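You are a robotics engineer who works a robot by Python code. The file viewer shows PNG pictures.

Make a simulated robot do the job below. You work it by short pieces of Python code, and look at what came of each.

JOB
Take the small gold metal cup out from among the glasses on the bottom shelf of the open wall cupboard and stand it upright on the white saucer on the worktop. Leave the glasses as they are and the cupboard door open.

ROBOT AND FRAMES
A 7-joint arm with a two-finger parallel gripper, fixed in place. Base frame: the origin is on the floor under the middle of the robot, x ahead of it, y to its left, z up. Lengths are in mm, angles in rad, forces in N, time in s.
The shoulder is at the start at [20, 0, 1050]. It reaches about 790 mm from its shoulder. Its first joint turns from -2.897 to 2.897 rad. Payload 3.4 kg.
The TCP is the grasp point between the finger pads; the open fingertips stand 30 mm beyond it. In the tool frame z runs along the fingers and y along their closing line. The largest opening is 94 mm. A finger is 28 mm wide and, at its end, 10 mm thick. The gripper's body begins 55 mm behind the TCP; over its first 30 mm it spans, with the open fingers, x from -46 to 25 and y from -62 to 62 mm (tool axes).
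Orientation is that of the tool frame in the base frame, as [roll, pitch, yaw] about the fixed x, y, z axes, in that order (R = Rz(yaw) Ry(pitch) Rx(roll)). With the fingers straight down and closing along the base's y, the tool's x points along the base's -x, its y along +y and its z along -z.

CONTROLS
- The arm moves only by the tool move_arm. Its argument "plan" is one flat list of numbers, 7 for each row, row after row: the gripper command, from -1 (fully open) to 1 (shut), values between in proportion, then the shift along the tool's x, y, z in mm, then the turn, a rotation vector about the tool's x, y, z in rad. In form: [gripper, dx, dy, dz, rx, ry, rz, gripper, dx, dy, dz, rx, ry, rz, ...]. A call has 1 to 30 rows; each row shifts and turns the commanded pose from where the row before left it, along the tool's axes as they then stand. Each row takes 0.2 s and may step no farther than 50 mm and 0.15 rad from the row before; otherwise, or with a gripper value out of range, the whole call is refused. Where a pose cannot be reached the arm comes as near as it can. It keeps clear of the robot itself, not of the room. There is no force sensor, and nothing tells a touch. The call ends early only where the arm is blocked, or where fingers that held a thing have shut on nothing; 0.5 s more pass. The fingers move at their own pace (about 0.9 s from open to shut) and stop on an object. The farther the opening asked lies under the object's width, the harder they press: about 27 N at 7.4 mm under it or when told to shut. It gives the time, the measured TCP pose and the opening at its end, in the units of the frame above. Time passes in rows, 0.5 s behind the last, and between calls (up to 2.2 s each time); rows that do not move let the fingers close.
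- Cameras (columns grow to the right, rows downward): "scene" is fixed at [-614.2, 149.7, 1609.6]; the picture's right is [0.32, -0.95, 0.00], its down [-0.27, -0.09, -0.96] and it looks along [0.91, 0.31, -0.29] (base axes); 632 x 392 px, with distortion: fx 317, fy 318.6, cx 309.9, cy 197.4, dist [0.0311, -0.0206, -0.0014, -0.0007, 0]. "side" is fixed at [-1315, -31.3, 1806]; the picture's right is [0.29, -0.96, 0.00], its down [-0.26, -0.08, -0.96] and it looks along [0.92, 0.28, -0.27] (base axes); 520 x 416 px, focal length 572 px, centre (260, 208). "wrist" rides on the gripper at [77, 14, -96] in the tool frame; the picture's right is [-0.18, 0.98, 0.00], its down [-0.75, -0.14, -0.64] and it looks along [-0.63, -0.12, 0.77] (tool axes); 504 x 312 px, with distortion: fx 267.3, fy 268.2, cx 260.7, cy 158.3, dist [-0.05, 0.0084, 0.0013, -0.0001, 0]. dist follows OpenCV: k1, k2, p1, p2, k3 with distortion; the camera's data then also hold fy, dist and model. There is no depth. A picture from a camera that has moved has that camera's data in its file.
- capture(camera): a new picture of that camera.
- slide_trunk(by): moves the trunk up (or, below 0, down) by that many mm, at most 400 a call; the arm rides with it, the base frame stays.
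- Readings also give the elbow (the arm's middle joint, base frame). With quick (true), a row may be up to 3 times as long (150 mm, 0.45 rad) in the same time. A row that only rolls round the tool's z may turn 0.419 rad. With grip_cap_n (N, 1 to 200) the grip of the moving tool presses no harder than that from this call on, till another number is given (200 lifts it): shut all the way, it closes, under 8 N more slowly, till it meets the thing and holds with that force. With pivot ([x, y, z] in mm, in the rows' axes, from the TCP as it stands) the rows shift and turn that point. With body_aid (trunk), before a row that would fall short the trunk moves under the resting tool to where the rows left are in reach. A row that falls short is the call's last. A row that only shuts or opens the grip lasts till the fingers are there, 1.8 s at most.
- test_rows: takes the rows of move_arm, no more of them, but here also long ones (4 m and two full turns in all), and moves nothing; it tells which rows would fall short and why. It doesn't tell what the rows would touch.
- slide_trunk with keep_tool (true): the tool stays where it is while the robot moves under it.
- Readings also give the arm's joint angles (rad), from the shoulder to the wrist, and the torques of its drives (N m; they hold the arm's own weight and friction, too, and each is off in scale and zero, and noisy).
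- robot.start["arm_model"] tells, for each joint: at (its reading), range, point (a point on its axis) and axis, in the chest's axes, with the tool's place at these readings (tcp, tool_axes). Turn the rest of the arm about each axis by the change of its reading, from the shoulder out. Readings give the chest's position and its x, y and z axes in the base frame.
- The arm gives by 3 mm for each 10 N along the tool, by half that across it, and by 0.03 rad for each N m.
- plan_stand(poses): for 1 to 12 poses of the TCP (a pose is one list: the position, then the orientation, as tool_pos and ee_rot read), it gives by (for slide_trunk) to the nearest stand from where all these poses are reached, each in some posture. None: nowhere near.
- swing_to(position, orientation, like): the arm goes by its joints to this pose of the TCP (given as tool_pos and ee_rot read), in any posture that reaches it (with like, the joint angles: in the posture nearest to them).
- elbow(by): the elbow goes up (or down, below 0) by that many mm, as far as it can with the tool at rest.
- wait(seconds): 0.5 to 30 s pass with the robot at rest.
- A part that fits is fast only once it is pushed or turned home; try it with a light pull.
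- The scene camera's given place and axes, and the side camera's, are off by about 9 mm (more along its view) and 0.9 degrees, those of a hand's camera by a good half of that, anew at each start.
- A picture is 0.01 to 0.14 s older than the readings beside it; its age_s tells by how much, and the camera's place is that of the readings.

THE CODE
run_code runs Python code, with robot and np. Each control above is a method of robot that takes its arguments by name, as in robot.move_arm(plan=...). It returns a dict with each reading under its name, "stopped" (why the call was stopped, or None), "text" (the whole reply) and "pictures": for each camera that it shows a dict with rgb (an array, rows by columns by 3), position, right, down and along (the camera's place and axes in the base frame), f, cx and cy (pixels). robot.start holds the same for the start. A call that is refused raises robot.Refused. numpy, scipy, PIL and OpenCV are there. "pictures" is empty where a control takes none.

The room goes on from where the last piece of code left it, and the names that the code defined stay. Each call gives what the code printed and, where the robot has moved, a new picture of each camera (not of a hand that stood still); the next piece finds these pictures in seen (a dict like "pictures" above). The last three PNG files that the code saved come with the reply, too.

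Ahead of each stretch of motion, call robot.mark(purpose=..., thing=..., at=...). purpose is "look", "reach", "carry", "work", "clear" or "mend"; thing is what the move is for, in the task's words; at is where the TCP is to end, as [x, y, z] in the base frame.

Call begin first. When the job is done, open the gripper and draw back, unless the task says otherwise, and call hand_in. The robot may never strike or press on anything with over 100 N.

Request:
begin()

```text
The code runs in /workdir/runs/start0.
clock: 0.0
tool_pos: [350.0, 26.0, 1271.2]
ee_rot: [-3.14, -0.001, -3.141]
width: 93.8
joint angles: [0.016, 0.209, 0.112, 1.012, -0.068, 1.923, 0.157]
joint torques: [0.21, -9.56, 0.74, -5.95, 0.1, 0.04, 0.04]
elbow: [120.2, 1.6, 1356.5]
trunk travel left (down, up): [-169.0, 217.0]
chest position: [1.8, 1.7, 1048.2]
chest axes: [[1.0, 0.0, -0.0011], [0.0, 1.0, -0.0008], [0.0011, 0.0008, 1.0]]
at 0 s; pictures: scene, wrist, side
```

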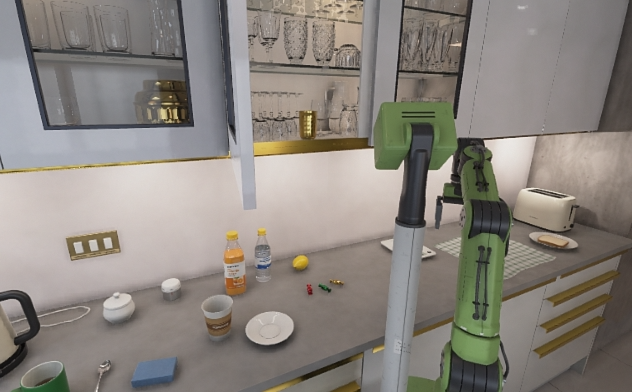

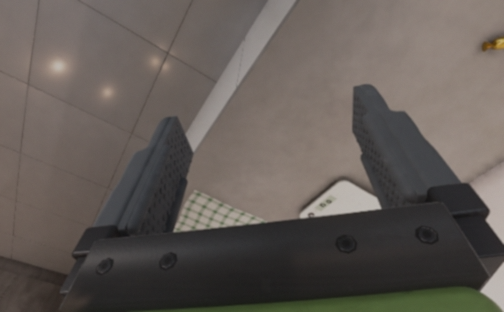

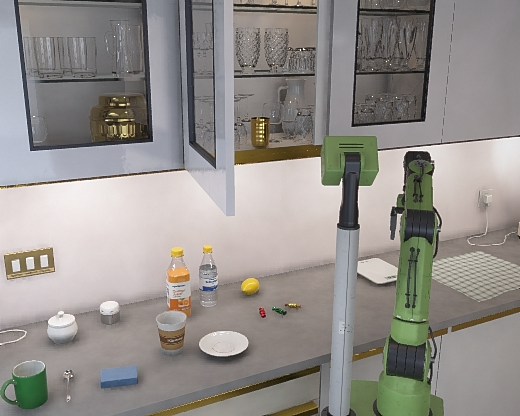

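```python
from PIL import Image
import cv2
s=robot.start
for k,v in s.items():
    if k!='pictures': print(k,v)
for k,p in s['pictures'].items():
    print(k,{a:b for a,b in p.items() if a!='rgb'})
def crop(p,box,sc,name):
    im=Image.fromarray(p['rgb']).crop(box)
    im=im.resize((im.width*sc,im.height*sc),Image.BICUBIC); im.save(name)
P=s['pictures']
crop(P['scene'],(220,40,400,170),6,'a.png')
crop(P['side'],(180,40,360,180),6,'b.png')
crop(P['scene'],(0,0,632,392),2,'c.png')
```

```text
stopped None
text clock: 0.0
tool_pos: [350.0, 26.0, 1271.2]
ee_rot: [-3.14, -0.001, -3.141]
width: 93.8
joint angles: [0.016, 0.209, 0.112, 1.012, -0.068, 1.923, 0.157]
joint torques: [0.21, -9.56, 0.74, -5.95, 0.1, 0.04, 0.04]
elbow: [120.2, 1.6, 1356.5]
trunk travel left (down, up): [-169.0, 217.0]
chest position: [1.8, 1.7, 1048.2]
chest axes: [[1.0, 0.0, -0.0011], [0.0, 1.0, -0.0008], [0.0011, 0.0008, 1.0]]
clock 0.0
tool_pos [350.0, 26.0, 1271.2]
ee_rot [-3.14, -0.001, -3.141]
width 93.8
joint angles [0.016, 0.209, 0.112, 1.012, -0.068, 1.923, 0.157]
joint torques [0.21, -9.56, 0.74, -5.95, 0.1, 0.04, 0.04]
elbow [120.2, 1.6, 1356.5]
trunk travel left (down, up) [-169.0, 217.0]
chest position [1.8, 1.7, 1048.2]
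chest axes [[1.0, 0.0, -0.0011], [0.0, 1.0, -0.0008], [0.0011, 0.0008, 1.0]]
arm_model {'at': [0.01623, 0.20944, 0.11205, 1.01142, -0.06737, 1.92265, 0.15656], 'range': [[-2.86234, 2.86234], [-1.46608, 2.05949], [-2.56563, 2.56563], [0.03491, 2.56563], [-1.46608, 1.46608], [-2.00713, 2.00713], [-3.00197, 3.00197]], 'point': [[19.0, -0.7, -153.5], [18.8, -0.8, 0.8], [38.8, -1.2, 95.3], [119.0, 1.1, 308.7], [280.5, 14.0, 404.9], [347.0, 24.4, 429.7], [347.1, 24.5, 359.7]], 'axis': [[0.0011, 0.0008, -1.0], [0.0162, 0.9999, 0.0008], [0.2068, -0.0041, 0.9784], [-0.0932, 0.9954, 0.0239], [0.3415, 0.0545, -0.9383], [-0.156, 0.9878, 0.0007], [0.0012, 0.0008, -1.0]], 'slides': [False, False, False, False, False, False, False], 'tcp': [347.3, 24.6, 224.7], 'tool_axes': [[-1.0, -0.0001, -0.0012], [-0.0001, 1.0, 0.0008], [0.0012, 0.0008, -1.0]]}
scene {'position': array([-614.2,  149.7, 1609.6]), 'right': array([ 0.3213, -0.947 ,  0.    ]), 'down': array([-0.2736, -0.0928, -0.9574]), 'along': array([ 0.9066,  0.3076, -0.2889]), 'f': 317.0, 'cx': 309.9, 'cy': 197.4, 'fy': 318.6, 'dist': array([ 0.0311, -0.0206, -0.0014, -0.0007,  0.    ]), 'model': 'radial', 'age_s': 0.068}
wrist {'position': array([ 272.9,   41.9, 1369.9]), 'right': array([ 0.1843,  0.9828, -0.0021]), 'down': array([ 0.7539, -0.14  ,  0.6419]), 'along': array([ 0.6306, -0.1199, -0.7668]), 'f': 267.3, 'cx': 260.7, 'cy': 158.3, 'fy': 268.2, 'dist': array([-0.05  ,  0.0084,  0.0013, -0.0001,  0.    ]), 'model': 'radial', 'age_s': 0.074}
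side {'position': array([-1315. ,   -31.3,  1806. ]), 'right': array([ 0.2899, -0.9571,  0.    ]), 'down': array([-0.2599, -0.0787, -0.9624]), 'along': array([ 0.9211,  0.279 , -0.2715]), 'f': 571.5, 'cx': 260.0, 'cy': 208.0, 'age_s': 0.089}
at 0 s; pictures: a.png, b.png, c.png
```

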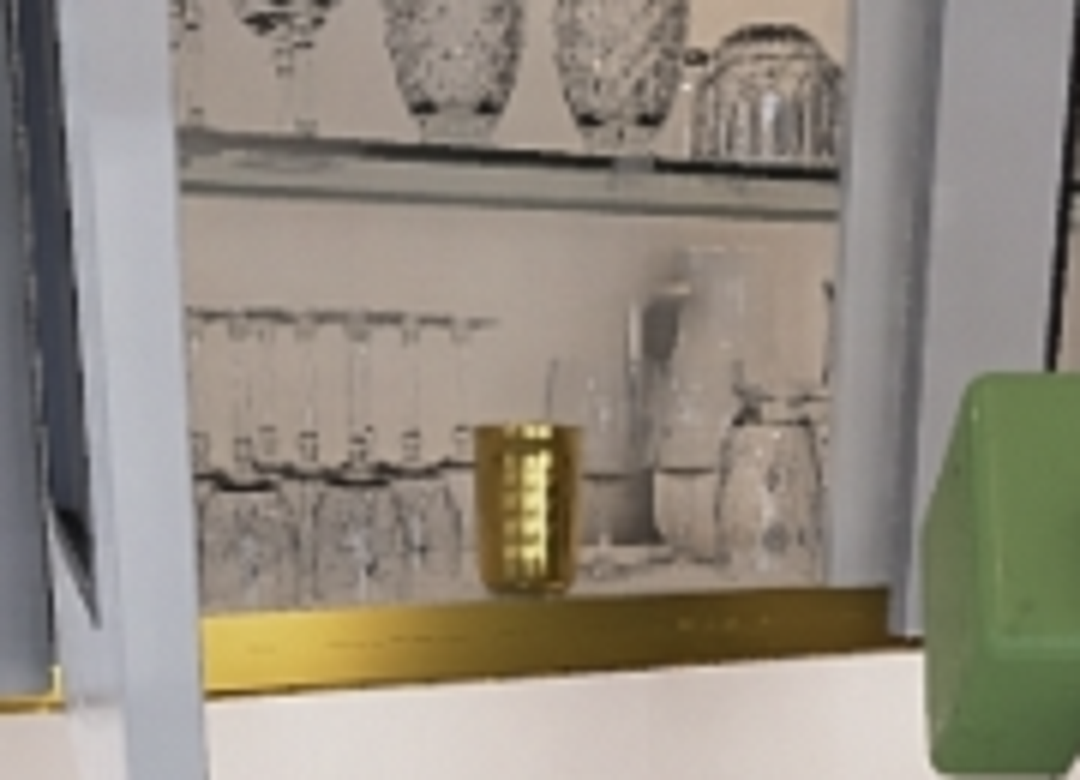

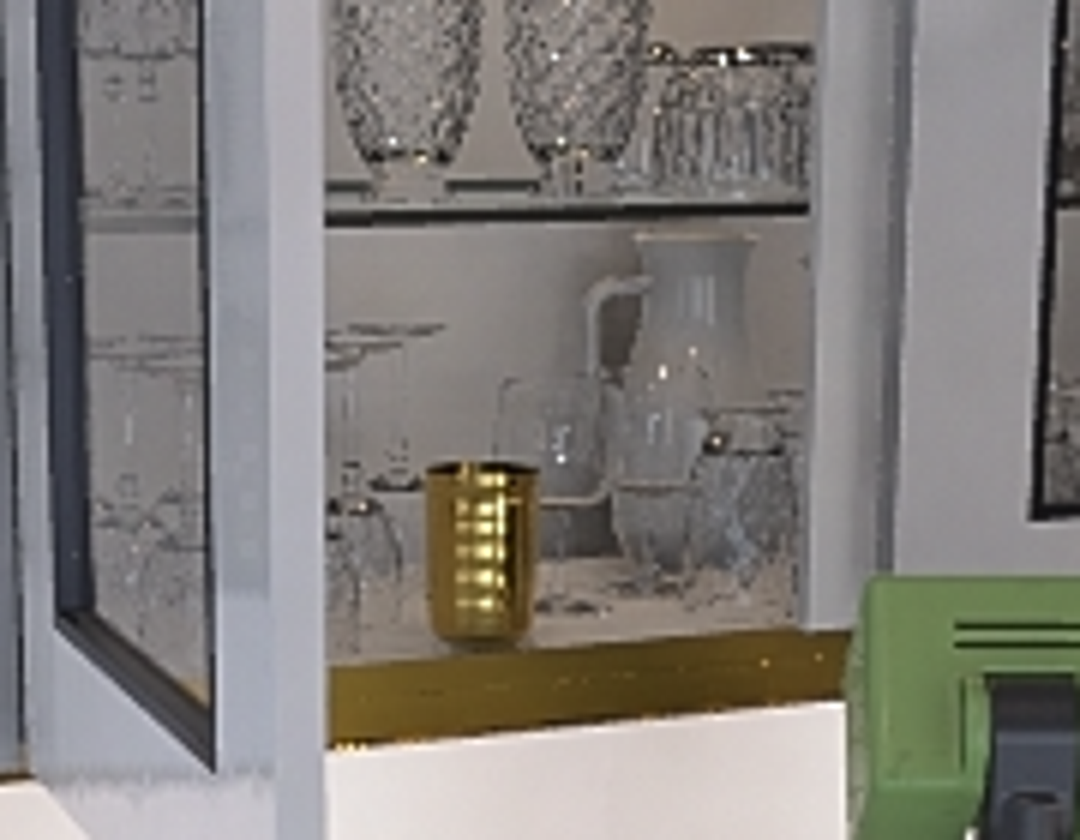

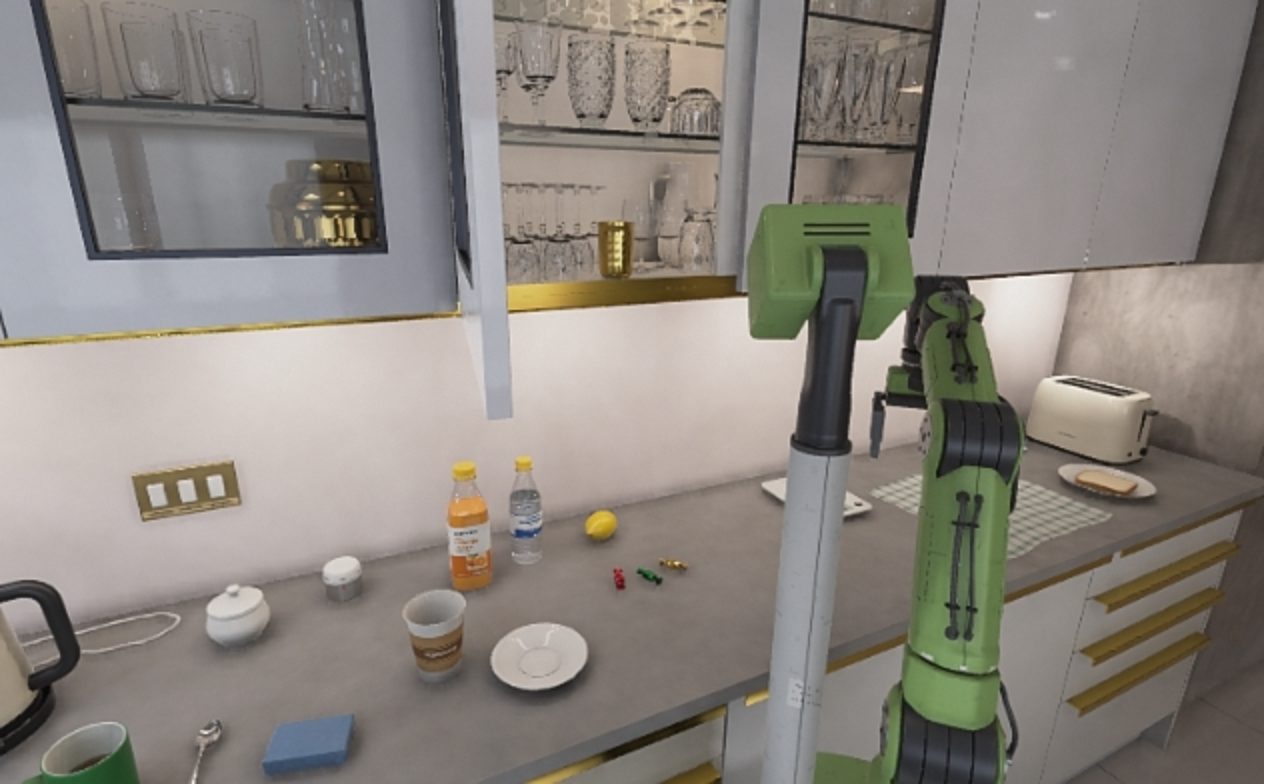

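```python
from scipy.spatial.transform import Rotation as Rot
def K_(p): return np.array([[p['f'],0,p['cx']],[0,p.get('fy',p['f']),p['cy']],[0,0,1.]])
def D_(p): return np.array(p.get('dist',np.zeros(5)),float)
def Rc(p): return np.array([p['right'],p['down'],p['along']],float)
def ray(p,u,v):
    n=cv2.undistortPoints(np.array([[[u,v]]],float),K_(p),D_(p))[0,0]
    d=Rc(p).T@np.array([n[0],n[1],1.]); return np.array(p['position'],float),d/np.linalg.norm(d)
def proj(p,X):
    X=np.atleast_2d(np.array(X,float)); c=(X-p['position'])@Rc(p).T
    return cv2.projectPoints(c,np.zeros(3),np.zeros(3),K_(p),D_(p))[0][:,0]
def tri(rs):
    A=np.zeros((3,3));b=np.zeros(3)
    for o,d in rs:
        M=np.eye(3)-np.outer(d,d);A+=M;b+=M@o
    X=np.linalg.solve(A,b)
    return X,[np.linalg.norm(np.cross(X-o,d)) for o,d in rs]
def onz(p,u,v,z):
    o,d=ray(p,u,v); return o+d*(z-o[2])/d[2]
np.set_printoptions(precision=3,suppress=True)
S,D,W=P['scene'],P['side'],P['wrist']
pts={'cup top':((220+528/6-.5,40+427/6-.5),(180+483/6-.5,40+468/6-.5)),
'cup bot':((220+528/6-.5,40+594/6-.5),(180+483/6-.5,40+645/6-.5)),
'saucer':((269.5,328),(223.5,343.5)),
'lemon':((300,262.5),(250.5,286.5)),
'door corner':((249.5,208.5),(230,215)),
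'oj cap':((231.7,232),(177,249)),
'water cap':((261.5,229),(208,246)),
'sugar knob':((116.5,294),(61,313)),
'red':((309,289),(262,312)),
'sponge':((154,370),(119,375)),
}
for k,(a,b) in pts.items():
    print(k,tri([ray(S,*a),ray(D,*b)]))
crop(D,(0,0,520,416),2,'a.png')
crop(S,(190,220,370,360),6,'b.png')
crop(D,(140,230,320,370),6,'c.png')
```

```text
cup top (array([ 471.301,  518.206, 1580.966]), [np.float64(8.858946984324696), np.float64(8.85894698432476)])
cup bot (array([ 406.77 ,  497.352, 1494.576]), [np.float64(8.312738026423844), np.float64(8.312738026423855)])
saucer (array([ 92.226, 510.701, 971.281]), [np.float64(4.274849372868674), np.float64(4.274849372868876)])
lemon (array([ 405.357,  529.63 , 1019.748]), [np.float64(6.338805604980945), np.float64(6.338805604981101)])
door corner (array([-273.21 ,  347.447, 1478.606]), [np.float64(0.4603551894606634), np.float64(0.4603551894607681)])
oj cap (array([ 220.733,  704.857, 1198.364]), [np.float64(0.25338091156166287), np.float64(0.2533809115618513)])
water cap (array([ 269.547,  620.649, 1200.653]), [np.float64(0.5844595826239968), np.float64(0.5844595826235598)])
sugar knob (array([  12.447,  996.189, 1035.747]), [np.float64(0.24226180767804206), np.float64(0.24226180767788896)])
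red (array([317.794, 462.82 , 973.43 ]), [np.float64(6.342586922050434), np.float64(6.342586922050601)])
sponge (array([-128.269,  726.087,  960.363]), [np.float64(3.3215871100439216), np.float64(3.3215871100439367)])
at 0 s; pictures: a.png, b.png, c.png
```

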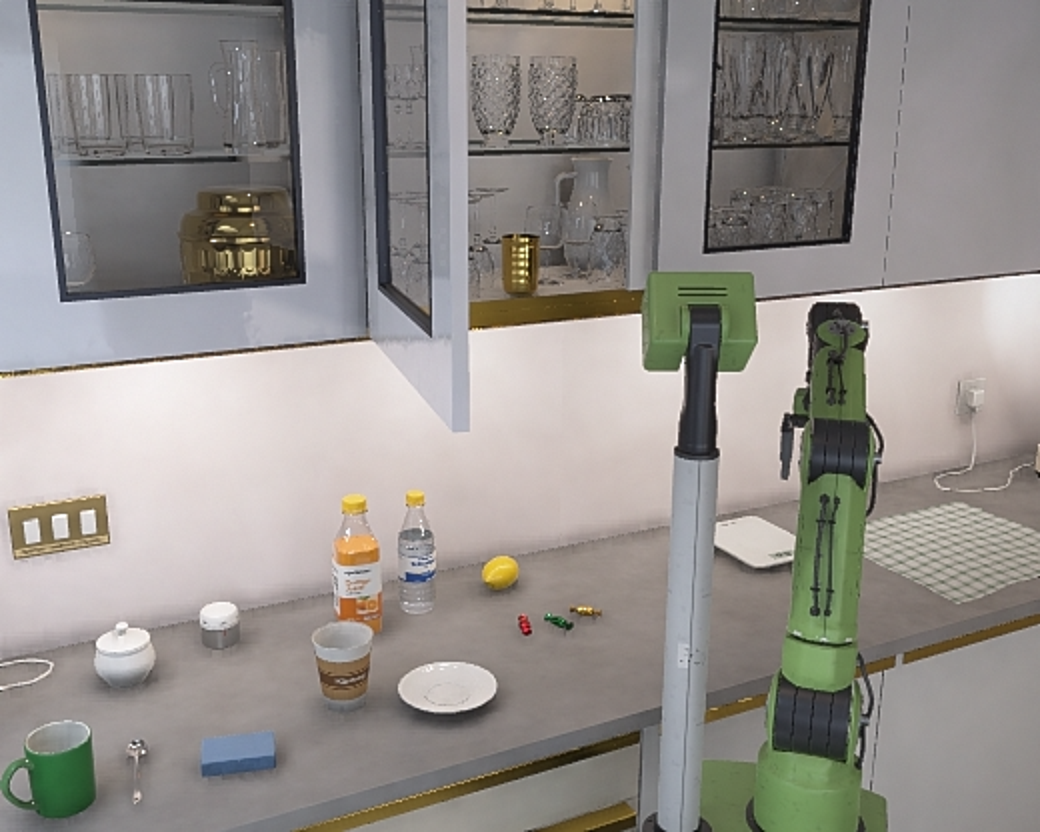

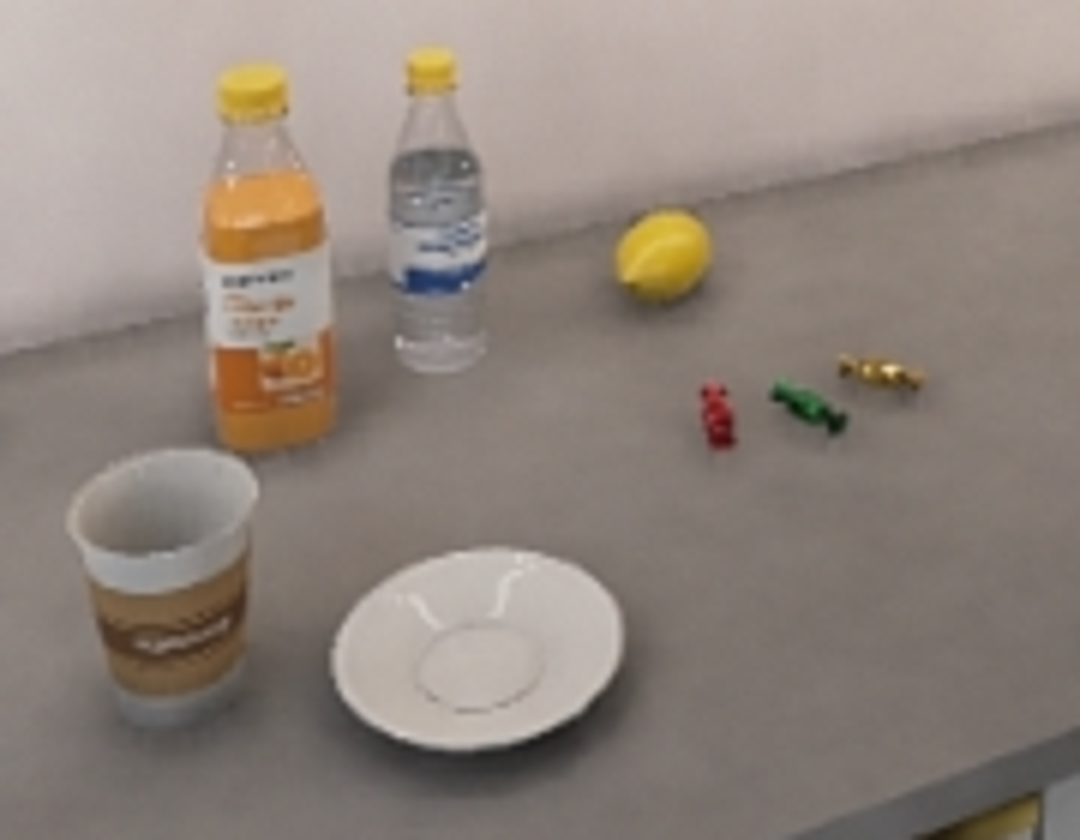

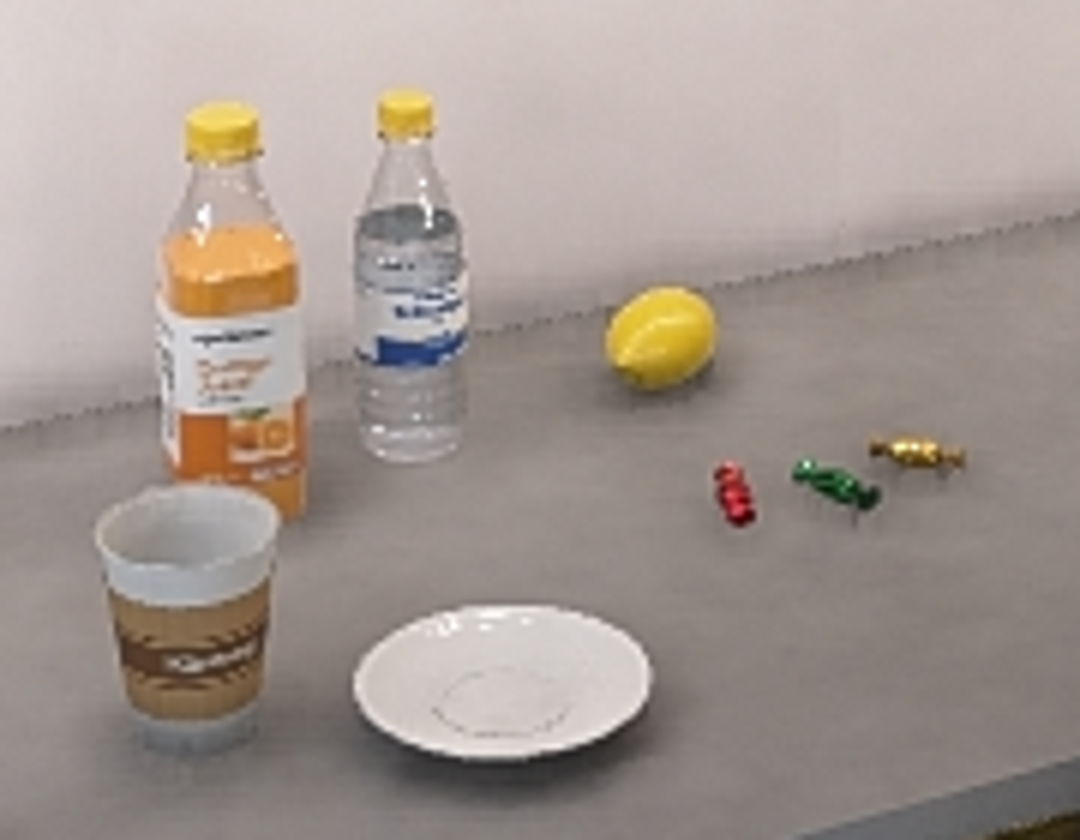

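```python
from PIL import ImageDraw
def cropg(p,box,sc,name=None,step=10,marks=None,gamma=1.0):
    a=p['rgb']
    if gamma!=1: a=(255*(a/255.)**gamma).astype(np.uint8)
    im=Image.fromarray(a).crop(box)
    im=im.resize((im.width*sc,im.height*sc),Image.BICUBIC)
    d=ImageDraw.Draw(im)
    for u in range((box[0]//step+1)*step,box[2],step):
        x=(u-box[0]+.5)*sc; d.line([(x,0),(x,8)],fill=(255,0,0)); d.text((x+2,8),str(u),fill=(255,0,0))
        for v in range((box[1]//step+1)*step,box[3],step):
            y=(v-box[1]+.5)*sc; d.point([(x,y),(x+1,y),(x,y+1),(x+1,y+1)],fill=(0,255,255))
    for v in range((box[1]//step+1)*step,box[3],step):
        y=(v-box[1]+.5)*sc; d.line([(0,y),(8,y)],fill=(255,0,0)); d.text((10,y-5),str(v),fill=(255,0,0))
    if marks is not None:
        for u,v in marks:
            x=(u-box[0]+.5)*sc;y=(v-box[1]+.5)*sc
            d.ellipse([x-2,y-2,x+2,y+2],outline=(255,0,255))
    if name: im.save(name)
    return im
am=s['arm_model']
ch=np.array(s['chest position']);cA=np.array(s['chest axes']).T
J=[ch+cA@np.array(q) for q in am['point']]
T0=np.array(s['tool_pos']);R0=Rot.from_euler('xyz',s['ee_rot']).as_matrix()
tips=[T0+R0@np.array([0,y,30]) for y in (52,-52)]
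M=np.array(J+[T0]+tips)
cropg(S,(360,120,600,392),4,'a.png',20,proj(S,M),0.7)
cropg(D,(330,130,520,416),4,'b.png',20,proj(D,M),0.7)
cropg(W,(0,0,504,312),3,'c.png',20,proj(W,M[-3:]),0.7)
```

```text
at 0 s; pictures: a.png, b.png, c.png
```

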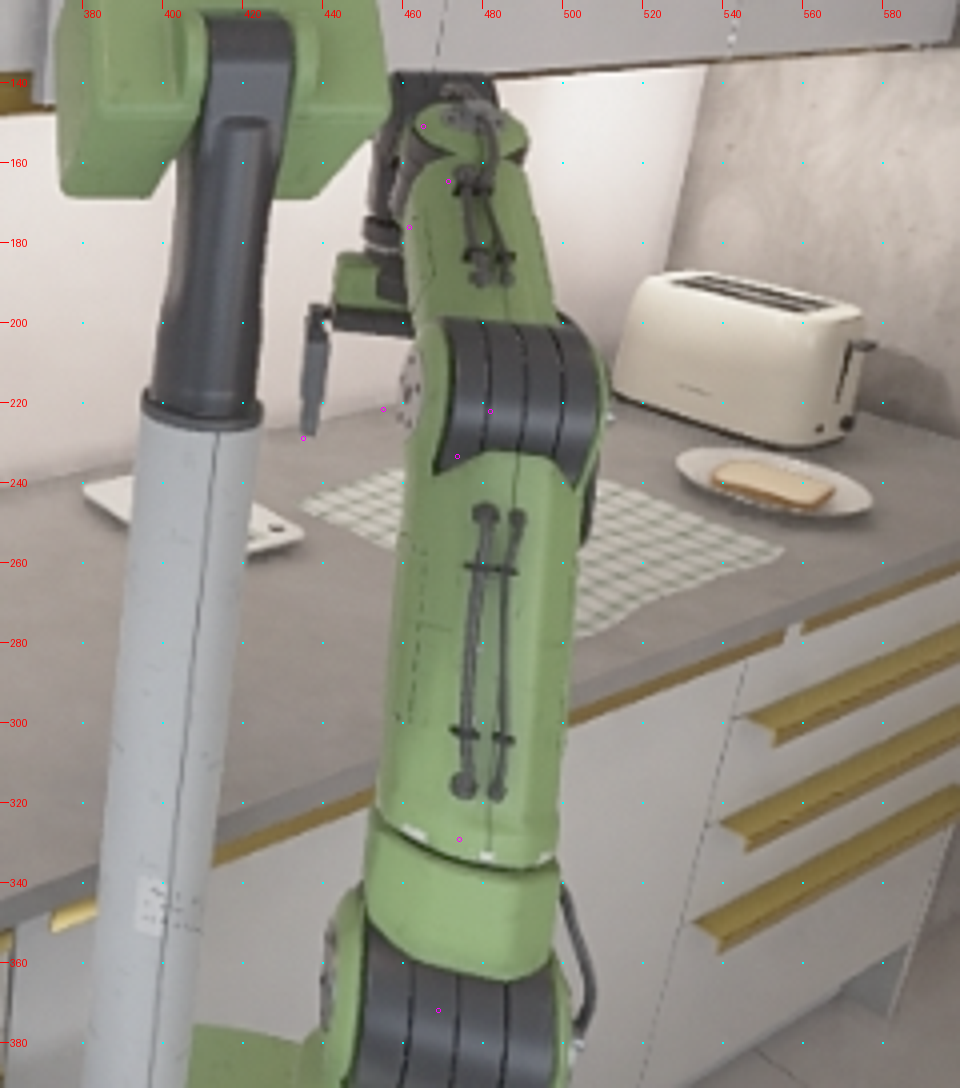

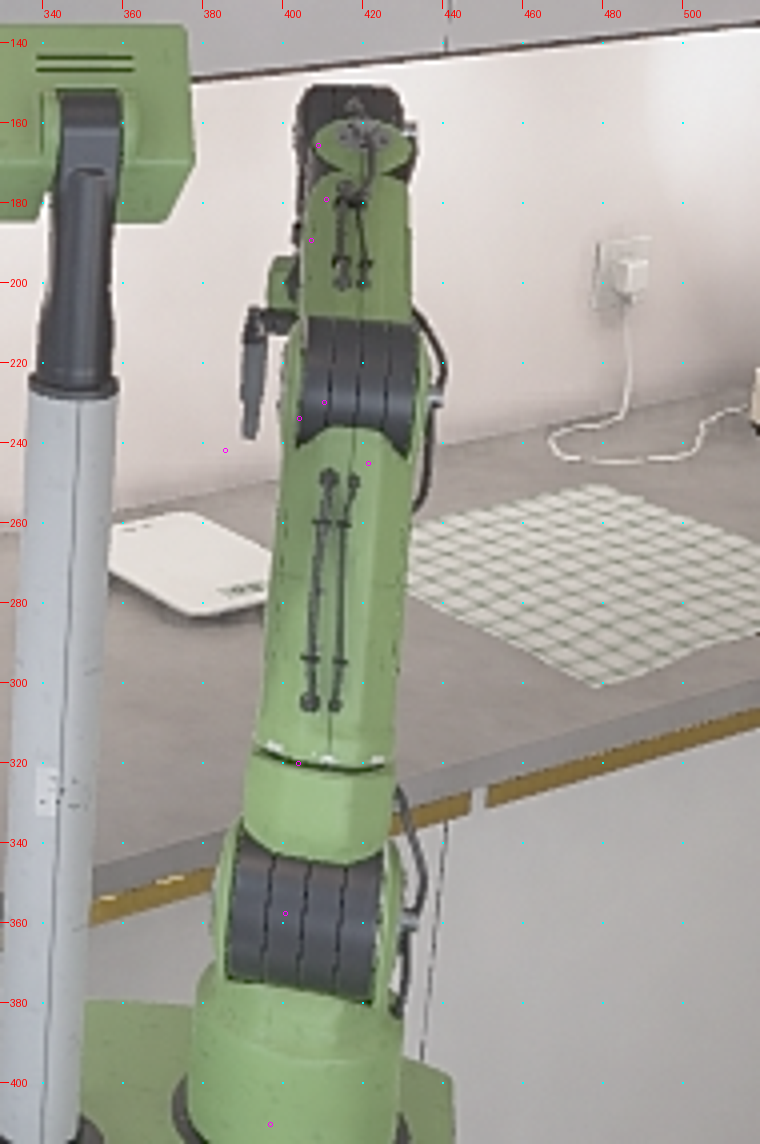

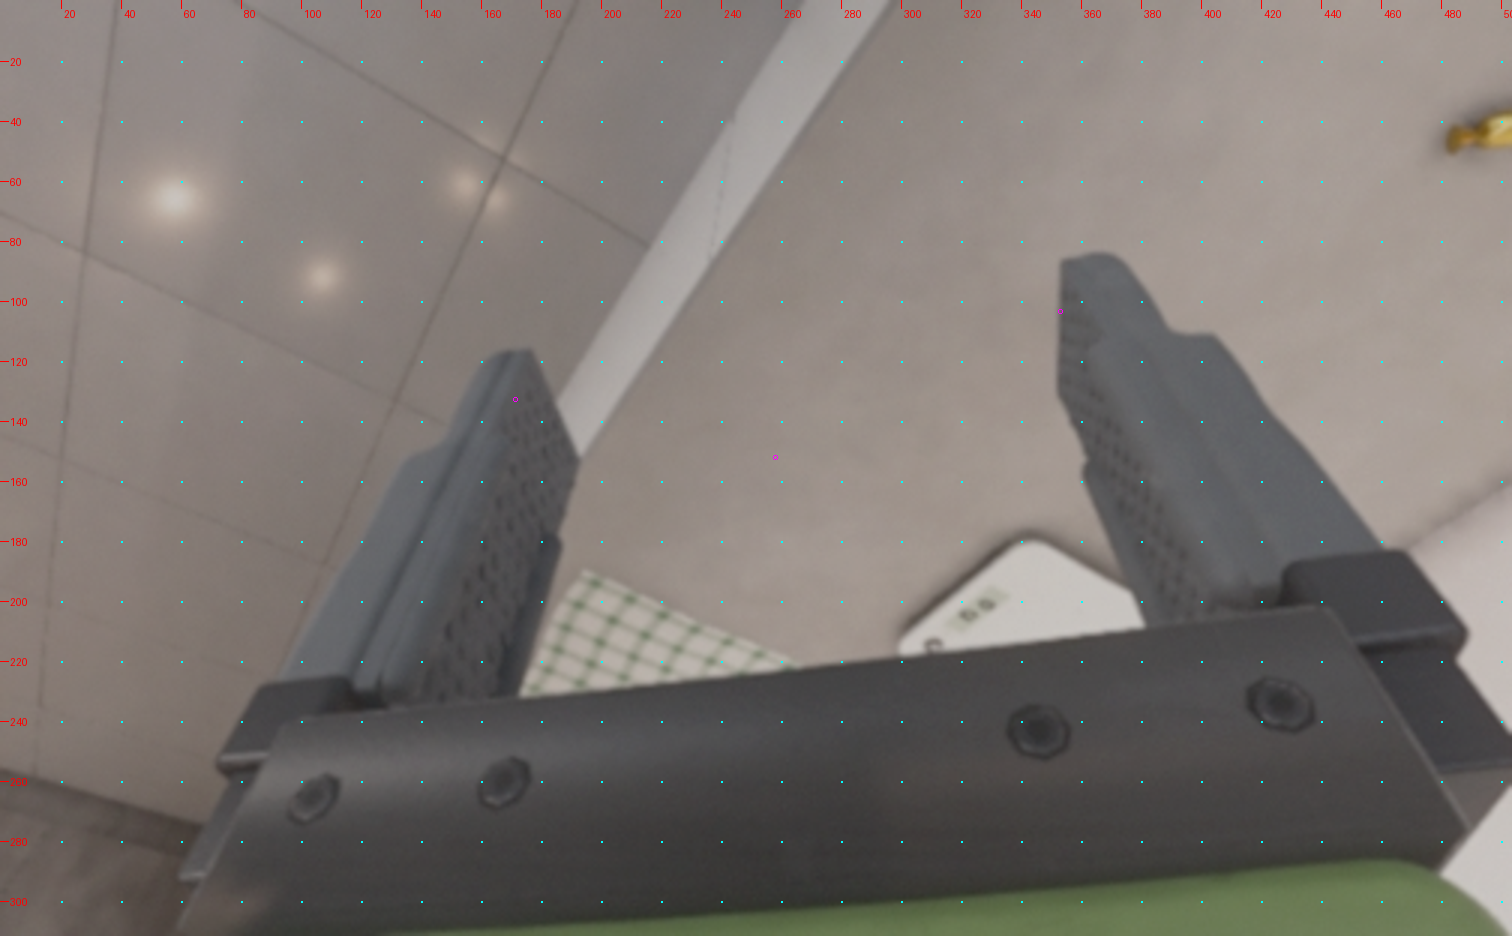

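```python
cropg(S,(20,0,270,270),4,'a.png',20)
cropg(D,(0,0,260,290),4,'b.png',20)
a=cropg(S,(220,0,480,170),4,None,20);b=cropg(D,(220,0,480,170),4,None,20)
im=Image.new('RGB',(a.width,a.height*2));im.paste(a,(0,0));im.paste(b,(0,a.height));im.save('c.png')
```

```text
at 0 s; pictures: a.png, b.png, c.png
```

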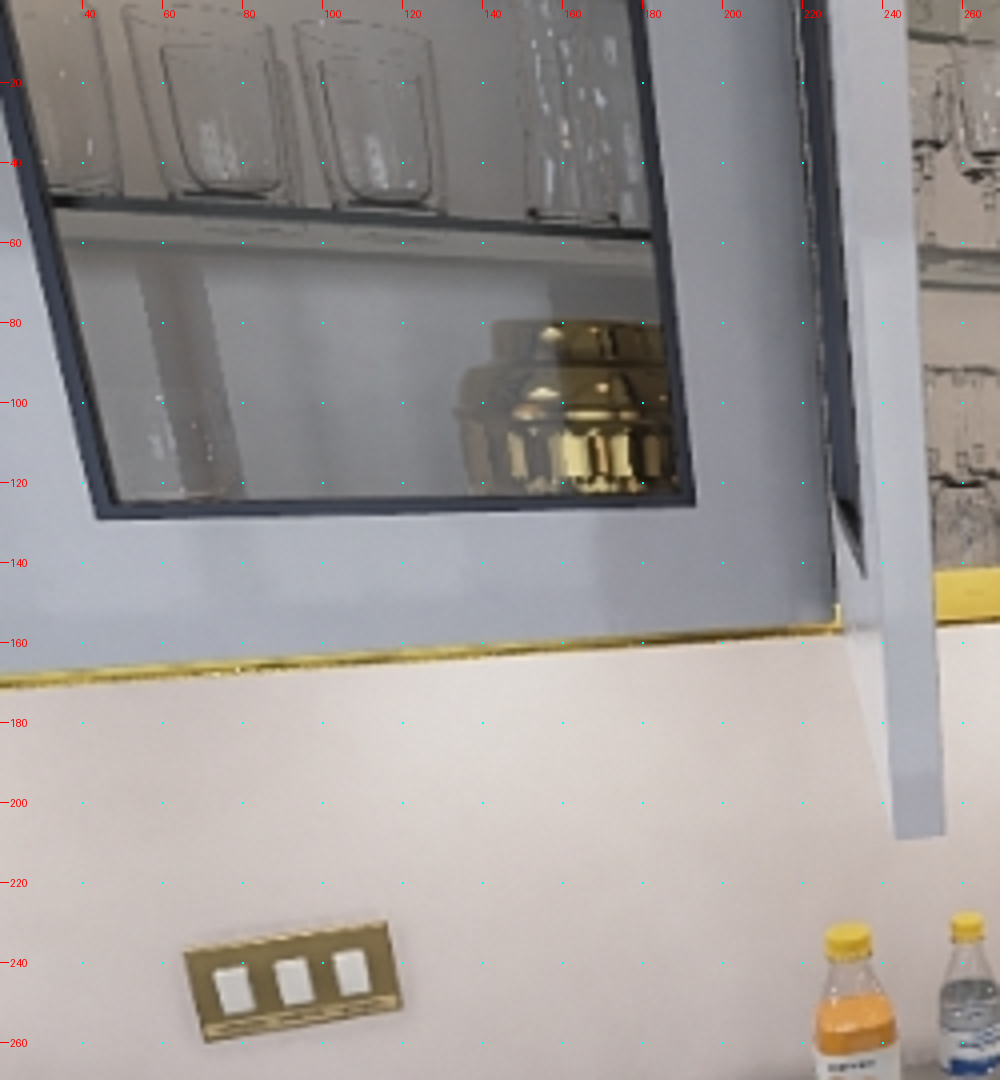

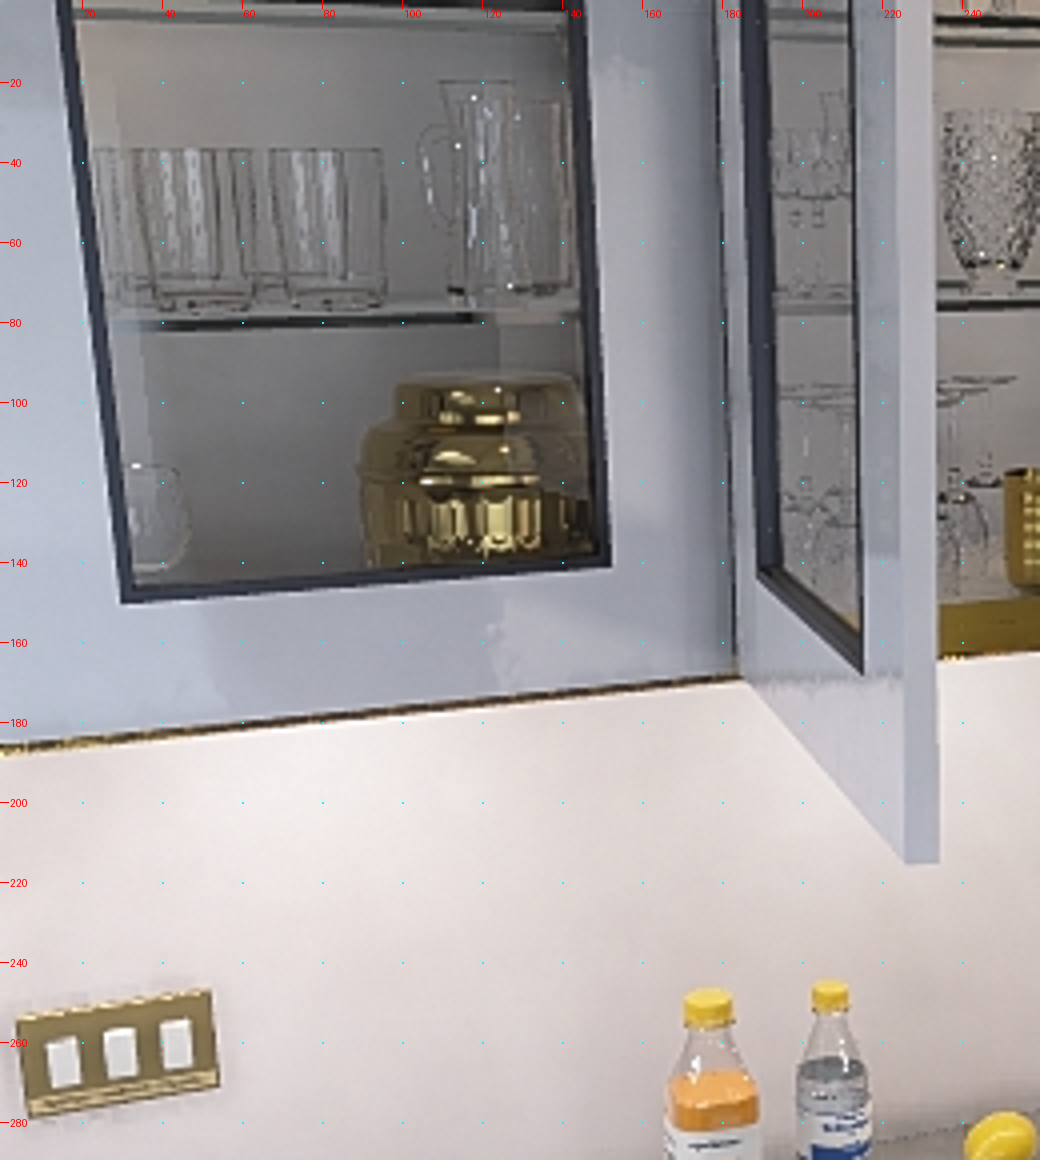

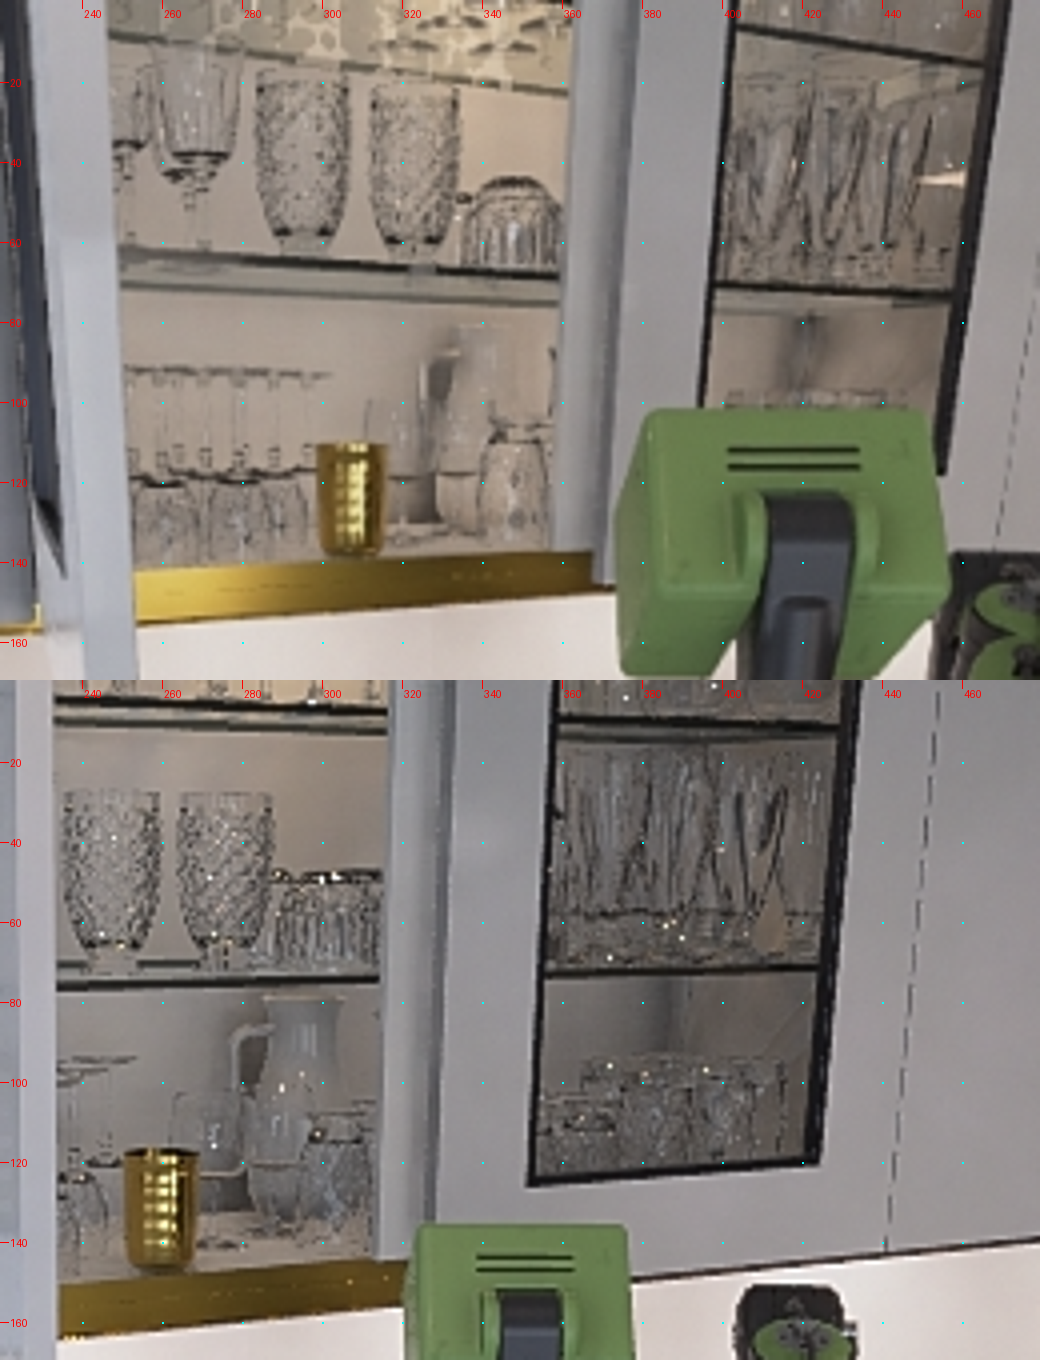

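```python
from scipy.optimize import least_squares
def px(b,sc,x,y): return (b[0]+x/sc-.5,b[1]+y/sc-.5)
s1=lambda x,y:px((20,0),4,x,y); d1=lambda x,y:px((0,0),4,x,y)
s2=lambda x,y:px((220,0),4,x,y); d2=lambda x,y:px((220,0),4,x,y-680)
s3=lambda x,y:px((360,120),4,x,y); d3=lambda x,y:px((330,130),4,x,y)
s4=lambda x,y:px((190,220),6,x,y); d4=lambda x,y:px((140,230),6,x,y)
w1=lambda x,y:px((0,0),3,x,y)
OBS={
'wBL':{'S':s1(97,519),'D':d1(121,604)},'wBR':{'S':s1(696,507),'D':d1(612,567)},
'ldBR':{'S':s1(835,622),'D':d1(735,674)},
'doorO':{'S':s1(895,839),'D':d1(905,863)},'doorI':{'S':s1(946,835),'D':d1(939,863)},
'swTL':{'S':s1(184,950),'D':d1(15,1017)},'swTR':{'S':s1(386,920),'D':d1(210,989)},
'swBR':{'S':s1(403,1008),'D':d1(220,1086)},'swBL':{'S':s1(205,1043),'D':d1(28,1119)},
'oj':{'S':s1(849,941),'D':d1(708,1006)},'wat':{'S':s1(967,926),'D':d1(830,995)},
'dwin':{'S':s1(865,578),'D':d1(864,676)},
'rBR':{'S':s2(946,476),'D':d2(820,1165)},'rBL':{'D':d2(526,1188)},
'div':{'S':s2(552,550),'D':d2(374,1260)},
'cupT':{'S':s2(352,445),'D':d2(162,1152)},
'tip':{'S':s3(309,435),'D':d3(249,438)},
'c1':{'S':s3(486,515),'D':d3(329,478)},'c2':{'S':s3(517,519),'D':d3(353,481)},
'c3':{'S':s3(464,785),'D':d3(310,702)},'c4':{'S':s3(497,792),'D':d3(335,705)},
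'h1':{'S':s2(728,450),'D':d2(477,1257)},'h2':{'S':s2(860,450),'D':d2(573,1257)},
'cloth':{'W':w1(583,571),'D':d3(598,687)},
'scale':{'W':w1(1028,540),'D':d3(190,613)},
'gold':{'W':w1(1453,140),'S':s4(920,380),'D':d4(960,460)},
'red':{'S':s4(717,414),'D':d4(735,494)},'green':{'S':s4(808,406),'D':d4(836,485)},
'lemon':{'S':s4(664,255),'D':d4(661,338)},
'saucer':{'S':s4(479,646),'D':d4(503,680)},'well':{'S':s4(479,667),'D':d4(502,701)},
'pcup':{'S':s4(164,503),'D':d4(187,525)},
}
CAM={'S':S,'D':D,'W':W}
def adj(p,x,local=False):
    q=dict(p);R=Rc(p)
    R2=Rot.from_rotvec(x[3:6]).as_matrix()@R
    q['position']=np.array(p['position'])+R.T@x[:3]
    q['right'],q['down'],q['along']=R2
    return q
names=list(OBS)
def init(k):
    o=OBS[k]
    if len(o)>1: return tri([ray(CAM[c],*uv) for c,uv in o.items()])[0]
    c,uv=list(o.items())[0];a,d=ray(CAM[c],*uv);return a+d*1900
def unpack(x):
    C={c:adj(CAM[c],x[6*min(i,2):6*min(i,2)+6]) for i,c in enumerate(CAM)}
    th,zt=x[18:20]
    X={k:x[20+3*i:23+3*i] for i,k in enumerate(names)}
    return C,th,zt,X
def res(x):
    C,th,zt,X=unpack(x);r=[]
    a=np.array([np.cos(th),np.sin(th),0]);n=np.array([-np.sin(th),np.cos(th),0])
    for i,f in enumerate((1,1,.55)):
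        r+=list(x[6*i:6*i+3]/(np.array([4.5,4.5,8])*f))+list(x[6*i+3:6*i+6]/(0.009*f))
    for k,o in OBS.items():
        for c,uv in o.items(): r+=list((proj(C[c],X[k])[0]-uv)/(0.5 if c in'SD' else 1.0))
    r+=list((X['tip']-tips[0])/2.5)
    for k in('wBR','rBR','rBL'): r+=[(X[k]-X['wBL'])@n/1,(X[k]-X['wBL'])[2]/1]
    r+=[(X['dwin']-X['wBL'])[2]/1,(X['ldBR']-X['wBL'])@n/3,(X['ldBR']-X['doorO'])[2]/1,(X['doorI']-X['doorO'])[2]/1]
    for k in('swTR','swBR','swBL'): r+=[(X[k]-X['swTL'])@n/1]
    r+=[(X['swTL']-X['swTR'])[2],(X['swBL']-X['swBR'])[2],(X['swTL']-X['swBL'])@a,(X['swTR']-X['swBR'])@a]
    r+=[(X['cloth'][2]-zt-2)/2,(X['gold'][2]-zt-7)/3,(X['red'][2]-zt-7)/3,(X['green'][2]-zt-7)/3,(X['lemon'][2]-zt-26)/4,(X['well'][2]-zt-6)/3,(X['scale'][2]-zt-17)/6]
    r+=list((X['well']-X['saucer'])[:2]/2)
    r+=[(X['h1']-X['h2'])[2]]
    r+=extra(C,a,n,zt,X)
    return np.array(r)
extra=lambda *a:[]
x0=np.r_[np.zeros(18),-0.7,920,np.concatenate([init(k) for k in names])]
sol=least_squares(res,x0,x_scale='jac')
C,th,zt,X=unpack(sol.x)
cov=np.linalg.inv(sol.jac.T@sol.jac);sd=np.sqrt(np.diag(cov))
A_=np.array([np.cos(th),np.sin(th),0]);N_=np.array([-np.sin(th),np.cos(th),0])
print(sol.cost,len(sol.fun)-len(x0),sol.x[:18].reshape(3,6),th,zt,sd[18:20])
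for i,k in enumerate(names): print(k,X[k].round(0),'a,n',round(X[k]@A_),round(X[k]@N_),sd[20+3*i:23+3*i].round(0))
```

```text
6.0067154691235505 60 [[-0.664  3.832  0.433  0.002  0.004  0.005]
 [-1.306 -1.307  1.526  0.008  0.01   0.006]
 [-0.622  1.042 -1.28   0.003  0.002 -0.001]] -0.7943728985536385 909.1875472779334 [0.01 4.58]
wBL [-105.  971. 1537.] a,n -766 605 [7. 8. 3.]
wBR [ 122.  740. 1537.] a,n -442 605 [8. 6. 3.]
ldBR [ 183.  677. 1452.] a,n -355 605 [9. 6. 3.]
doorO [-226.  388. 1452.] a,n -435 111 [8. 4. 3.]
doorI [-216.  372. 1452.] a,n -417 107 [8. 4. 4.]
swTL [  57. 1249. 1162.] a,n -851 916 [ 8. 10.  5.]
swTR [ 159. 1145. 1163.] a,n -705 916 [9. 9. 5.]
swBR [ 159. 1145. 1077.] a,n -705 916 [9. 9. 5.]
swBL [  56. 1249. 1076.] a,n -852 915 [ 8. 10.  5.]
oj [ 309.  770. 1137.] a,n -333 760 [17. 10.  8.]
wat [ 416.  706. 1117.] a,n -212 792 [25. 12. 11.]
dwin [-157.  437. 1537.] a,n -422 195 [9. 5. 3.]
rBR [ 824.   24. 1537.] a,n 560 605 [20.  3.  3.]
rBL [ 600.  253. 1537.] a,n 239 605 [15.  4.  3.]
div [ 513.  362. 1484.] a,n 102 619 [37.  8.  6.]
cupT [ 459.  529. 1572.] a,n -55 698 [26.  9.  4.]
tip [ 350.   78. 1241.] a,n 189 304 [2. 2. 2.]
c1 [  68.   10. 1315.] a,n 41 56 [9. 2. 4.]
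c2 [  70.   -4. 1315.] a,n 52 47 [9. 2. 4.]
c3 [  21.    9. 1186.] a,n 8 21 [8. 2. 5.]
c4 [  20.   -6. 1187.] a,n 18 10 [8. 2. 5.]
h1 [ -41.  185. 1587.] a,n -161 100 [10.  2.  2.]
h2 [ -25.  133. 1587.] a,n -112 75 [9. 2. 2.]
cloth [ 725. -219.  911.] a,n 664 364 [8. 4. 5.]
scale [739. 146. 927.] a,n 413 629 [9. 3. 6.]
gold [475. 385. 917.] a,n 58 609 [5. 3. 4.]
red [395. 499. 916.] a,n -79 631 [8. 4. 5.]
green [423. 446. 916.] a,n -22 615 [8. 4. 5.]
lemon [547. 594. 935.] a,n -40 806 [11.  5.  6.]
saucer [135. 541. 928.] a,n -291 475 [7. 4. 5.]
well [135. 541. 916.] a,n -291 476 [6. 4. 5.]
pcup [  76.  684. 1021.] a,n -434 534 [10.  7.  7.]
at 0 s; pictures: none, as the robot has not moved
```

```python
Sa,Da=C['S'],C['D']
Z_=np.array([0,0,1.])
def anz(a,n,z): return a*A_+n*N_+z*Z_
def toanz(X): X=np.array(X); return np.array([X@A_,X@N_,X[...,2]]).T
def onn(p,u,v,n):
    o,d=ray(p,u,v); return o+d*(n-o@N_)/(d@N_)
for nm,p,uv in [('edge',Sa,s2(352,561)),('edge',Da,d2(162,1274)),('glass shelf',Sa,s2(352,263)),('glass shelf',Da,d2(200,983)),('div',Sa,s2(552,550)),('div',Da,d2(374,1260))]:
    print(nm,toanz(onn(p,*uv,625)))
for n in(655,675,695):
    print(n,[toanz(onn(p,*uv,n)).round(0) for p,uv in[(Sa,s2(316,445)),(Sa,s2(389,445)),(Da,d2(124,1152)),(Da,d2(200,1152)),(Sa,s2(352,555)),(Da,d2(162,1264))]])
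print('mast',tri([ray(Sa,*s3(203,412)),ray(Da,*d3(73,385))]))
def Rtool(az,pitch,roll=0):
    z=np.array([np.cos(az)*np.cos(pitch),np.sin(az)*np.cos(pitch),-np.sin(pitch)])
    x=np.array([np.cos(az)*np.sin(pitch),np.sin(az)*np.sin(pitch),np.cos(pitch)])
    return np.array([x,np.cross(z,x),z]).T@Rot.from_rotvec([0,0,roll]).as_matrix()
def eul(R): return Rot.from_matrix(R).as_euler('xyz')
azN=np.arctan2(N_[1],N_[0])
G=anz(-70,675,1545);print(G)
for pd in(0,8,12,16,20,25):
    pg=list(G)+list(eul(Rtool(azN+0.05,np.radians(pd))))
    print(pd,'grasp',robot.plan_stand(poses=[pg])['text'])
    for az in(60,78,95,110):
        pp=[135,541,977]+list(eul(Rtool(np.radians(az),np.radians(pd))))
        print('   ',az,robot.plan_stand(poses=[pp])['text'],'|',robot.plan_stand(poses=[pg,pp])['text'])
```

```text
edge [ -89.946  625.    1482.452]
edge [ -91.611  625.    1486.944]
glass shelf [ -90.179  625.    1707.884]
glass shelf [ -59.789  625.    1709.24 ]
div [ 106.263  625.    1482.765]
div [ 104.353  625.    1483.129]
655 [array([-109.,  655., 1573.]), array([ -42.,  655., 1573.]), array([-110.,  655., 1580.]), array([ -43.,  655., 1576.]), array([ -76.,  655., 1484.]), array([ -76.,  655., 1489.])]
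675 [array([-100.,  675., 1573.]), array([ -32.,  675., 1572.]), array([-100.,  675., 1577.]), array([ -32.,  675., 1573.]), array([ -67.,  675., 1481.]), array([ -66.,  675., 1485.])]
695 [array([ -91.,  695., 1572.]), array([ -22.,  695., 1571.]), array([ -90.,  695., 1574.]), array([ -21.,  695., 1571.]), array([ -57.,  695., 1479.]), array([ -56.,  695., 1481.])]
mast (array([ -60.528,  152.527, 1401.372]), [np.float64(0.562680505388503), np.float64(0.5626805053884456)])
[ 432.51   522.934 1545.   ]
solution.py:74: UserWarning: Gimbal lock detected. Setting third angle to zero since it is not possible to uniquely determine all angles.
0 grasp by: 200.0
    60 by: 0.0 | by: 200.0
    78 by: 0.0 | by: 200.0
    95 by: 0.0 | by: 200.0
    110 by: 0.0 | by: 200.0
8 grasp by: None
    60 by: 0.0 | by: None
    78 by: 0.0 | by: None
    95 by: 0.0 | by: None
    110 by: 0.0 | by: None
12 grasp by: None
    60 by: 0.0 | by: None
    78 by: 0.0 | by: None
    95 by: 0.0 | by: None
    110 by: 0.0 | by: None
16 grasp by: None
    60 by: 0.0 | by: None
    78 by: 0.0 | by: None
    95 by: 0.0 | by: None
    110 by: 0.0 | by: None
20 grasp by: None
    60 by: 0.0 | by: None
    78 by: 0.0 | by: None
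    95 by: 0.0 | by: None
    110 by: 0.0 | by: None
25 grasp by: None
    60 by: 0.0 | by: None
    78 by: 0.0 | by: None
    95 by: 0.0 | by: None
    110 by: 0.0 | by: None
at 0 s; pictures: scene, wrist, side
```

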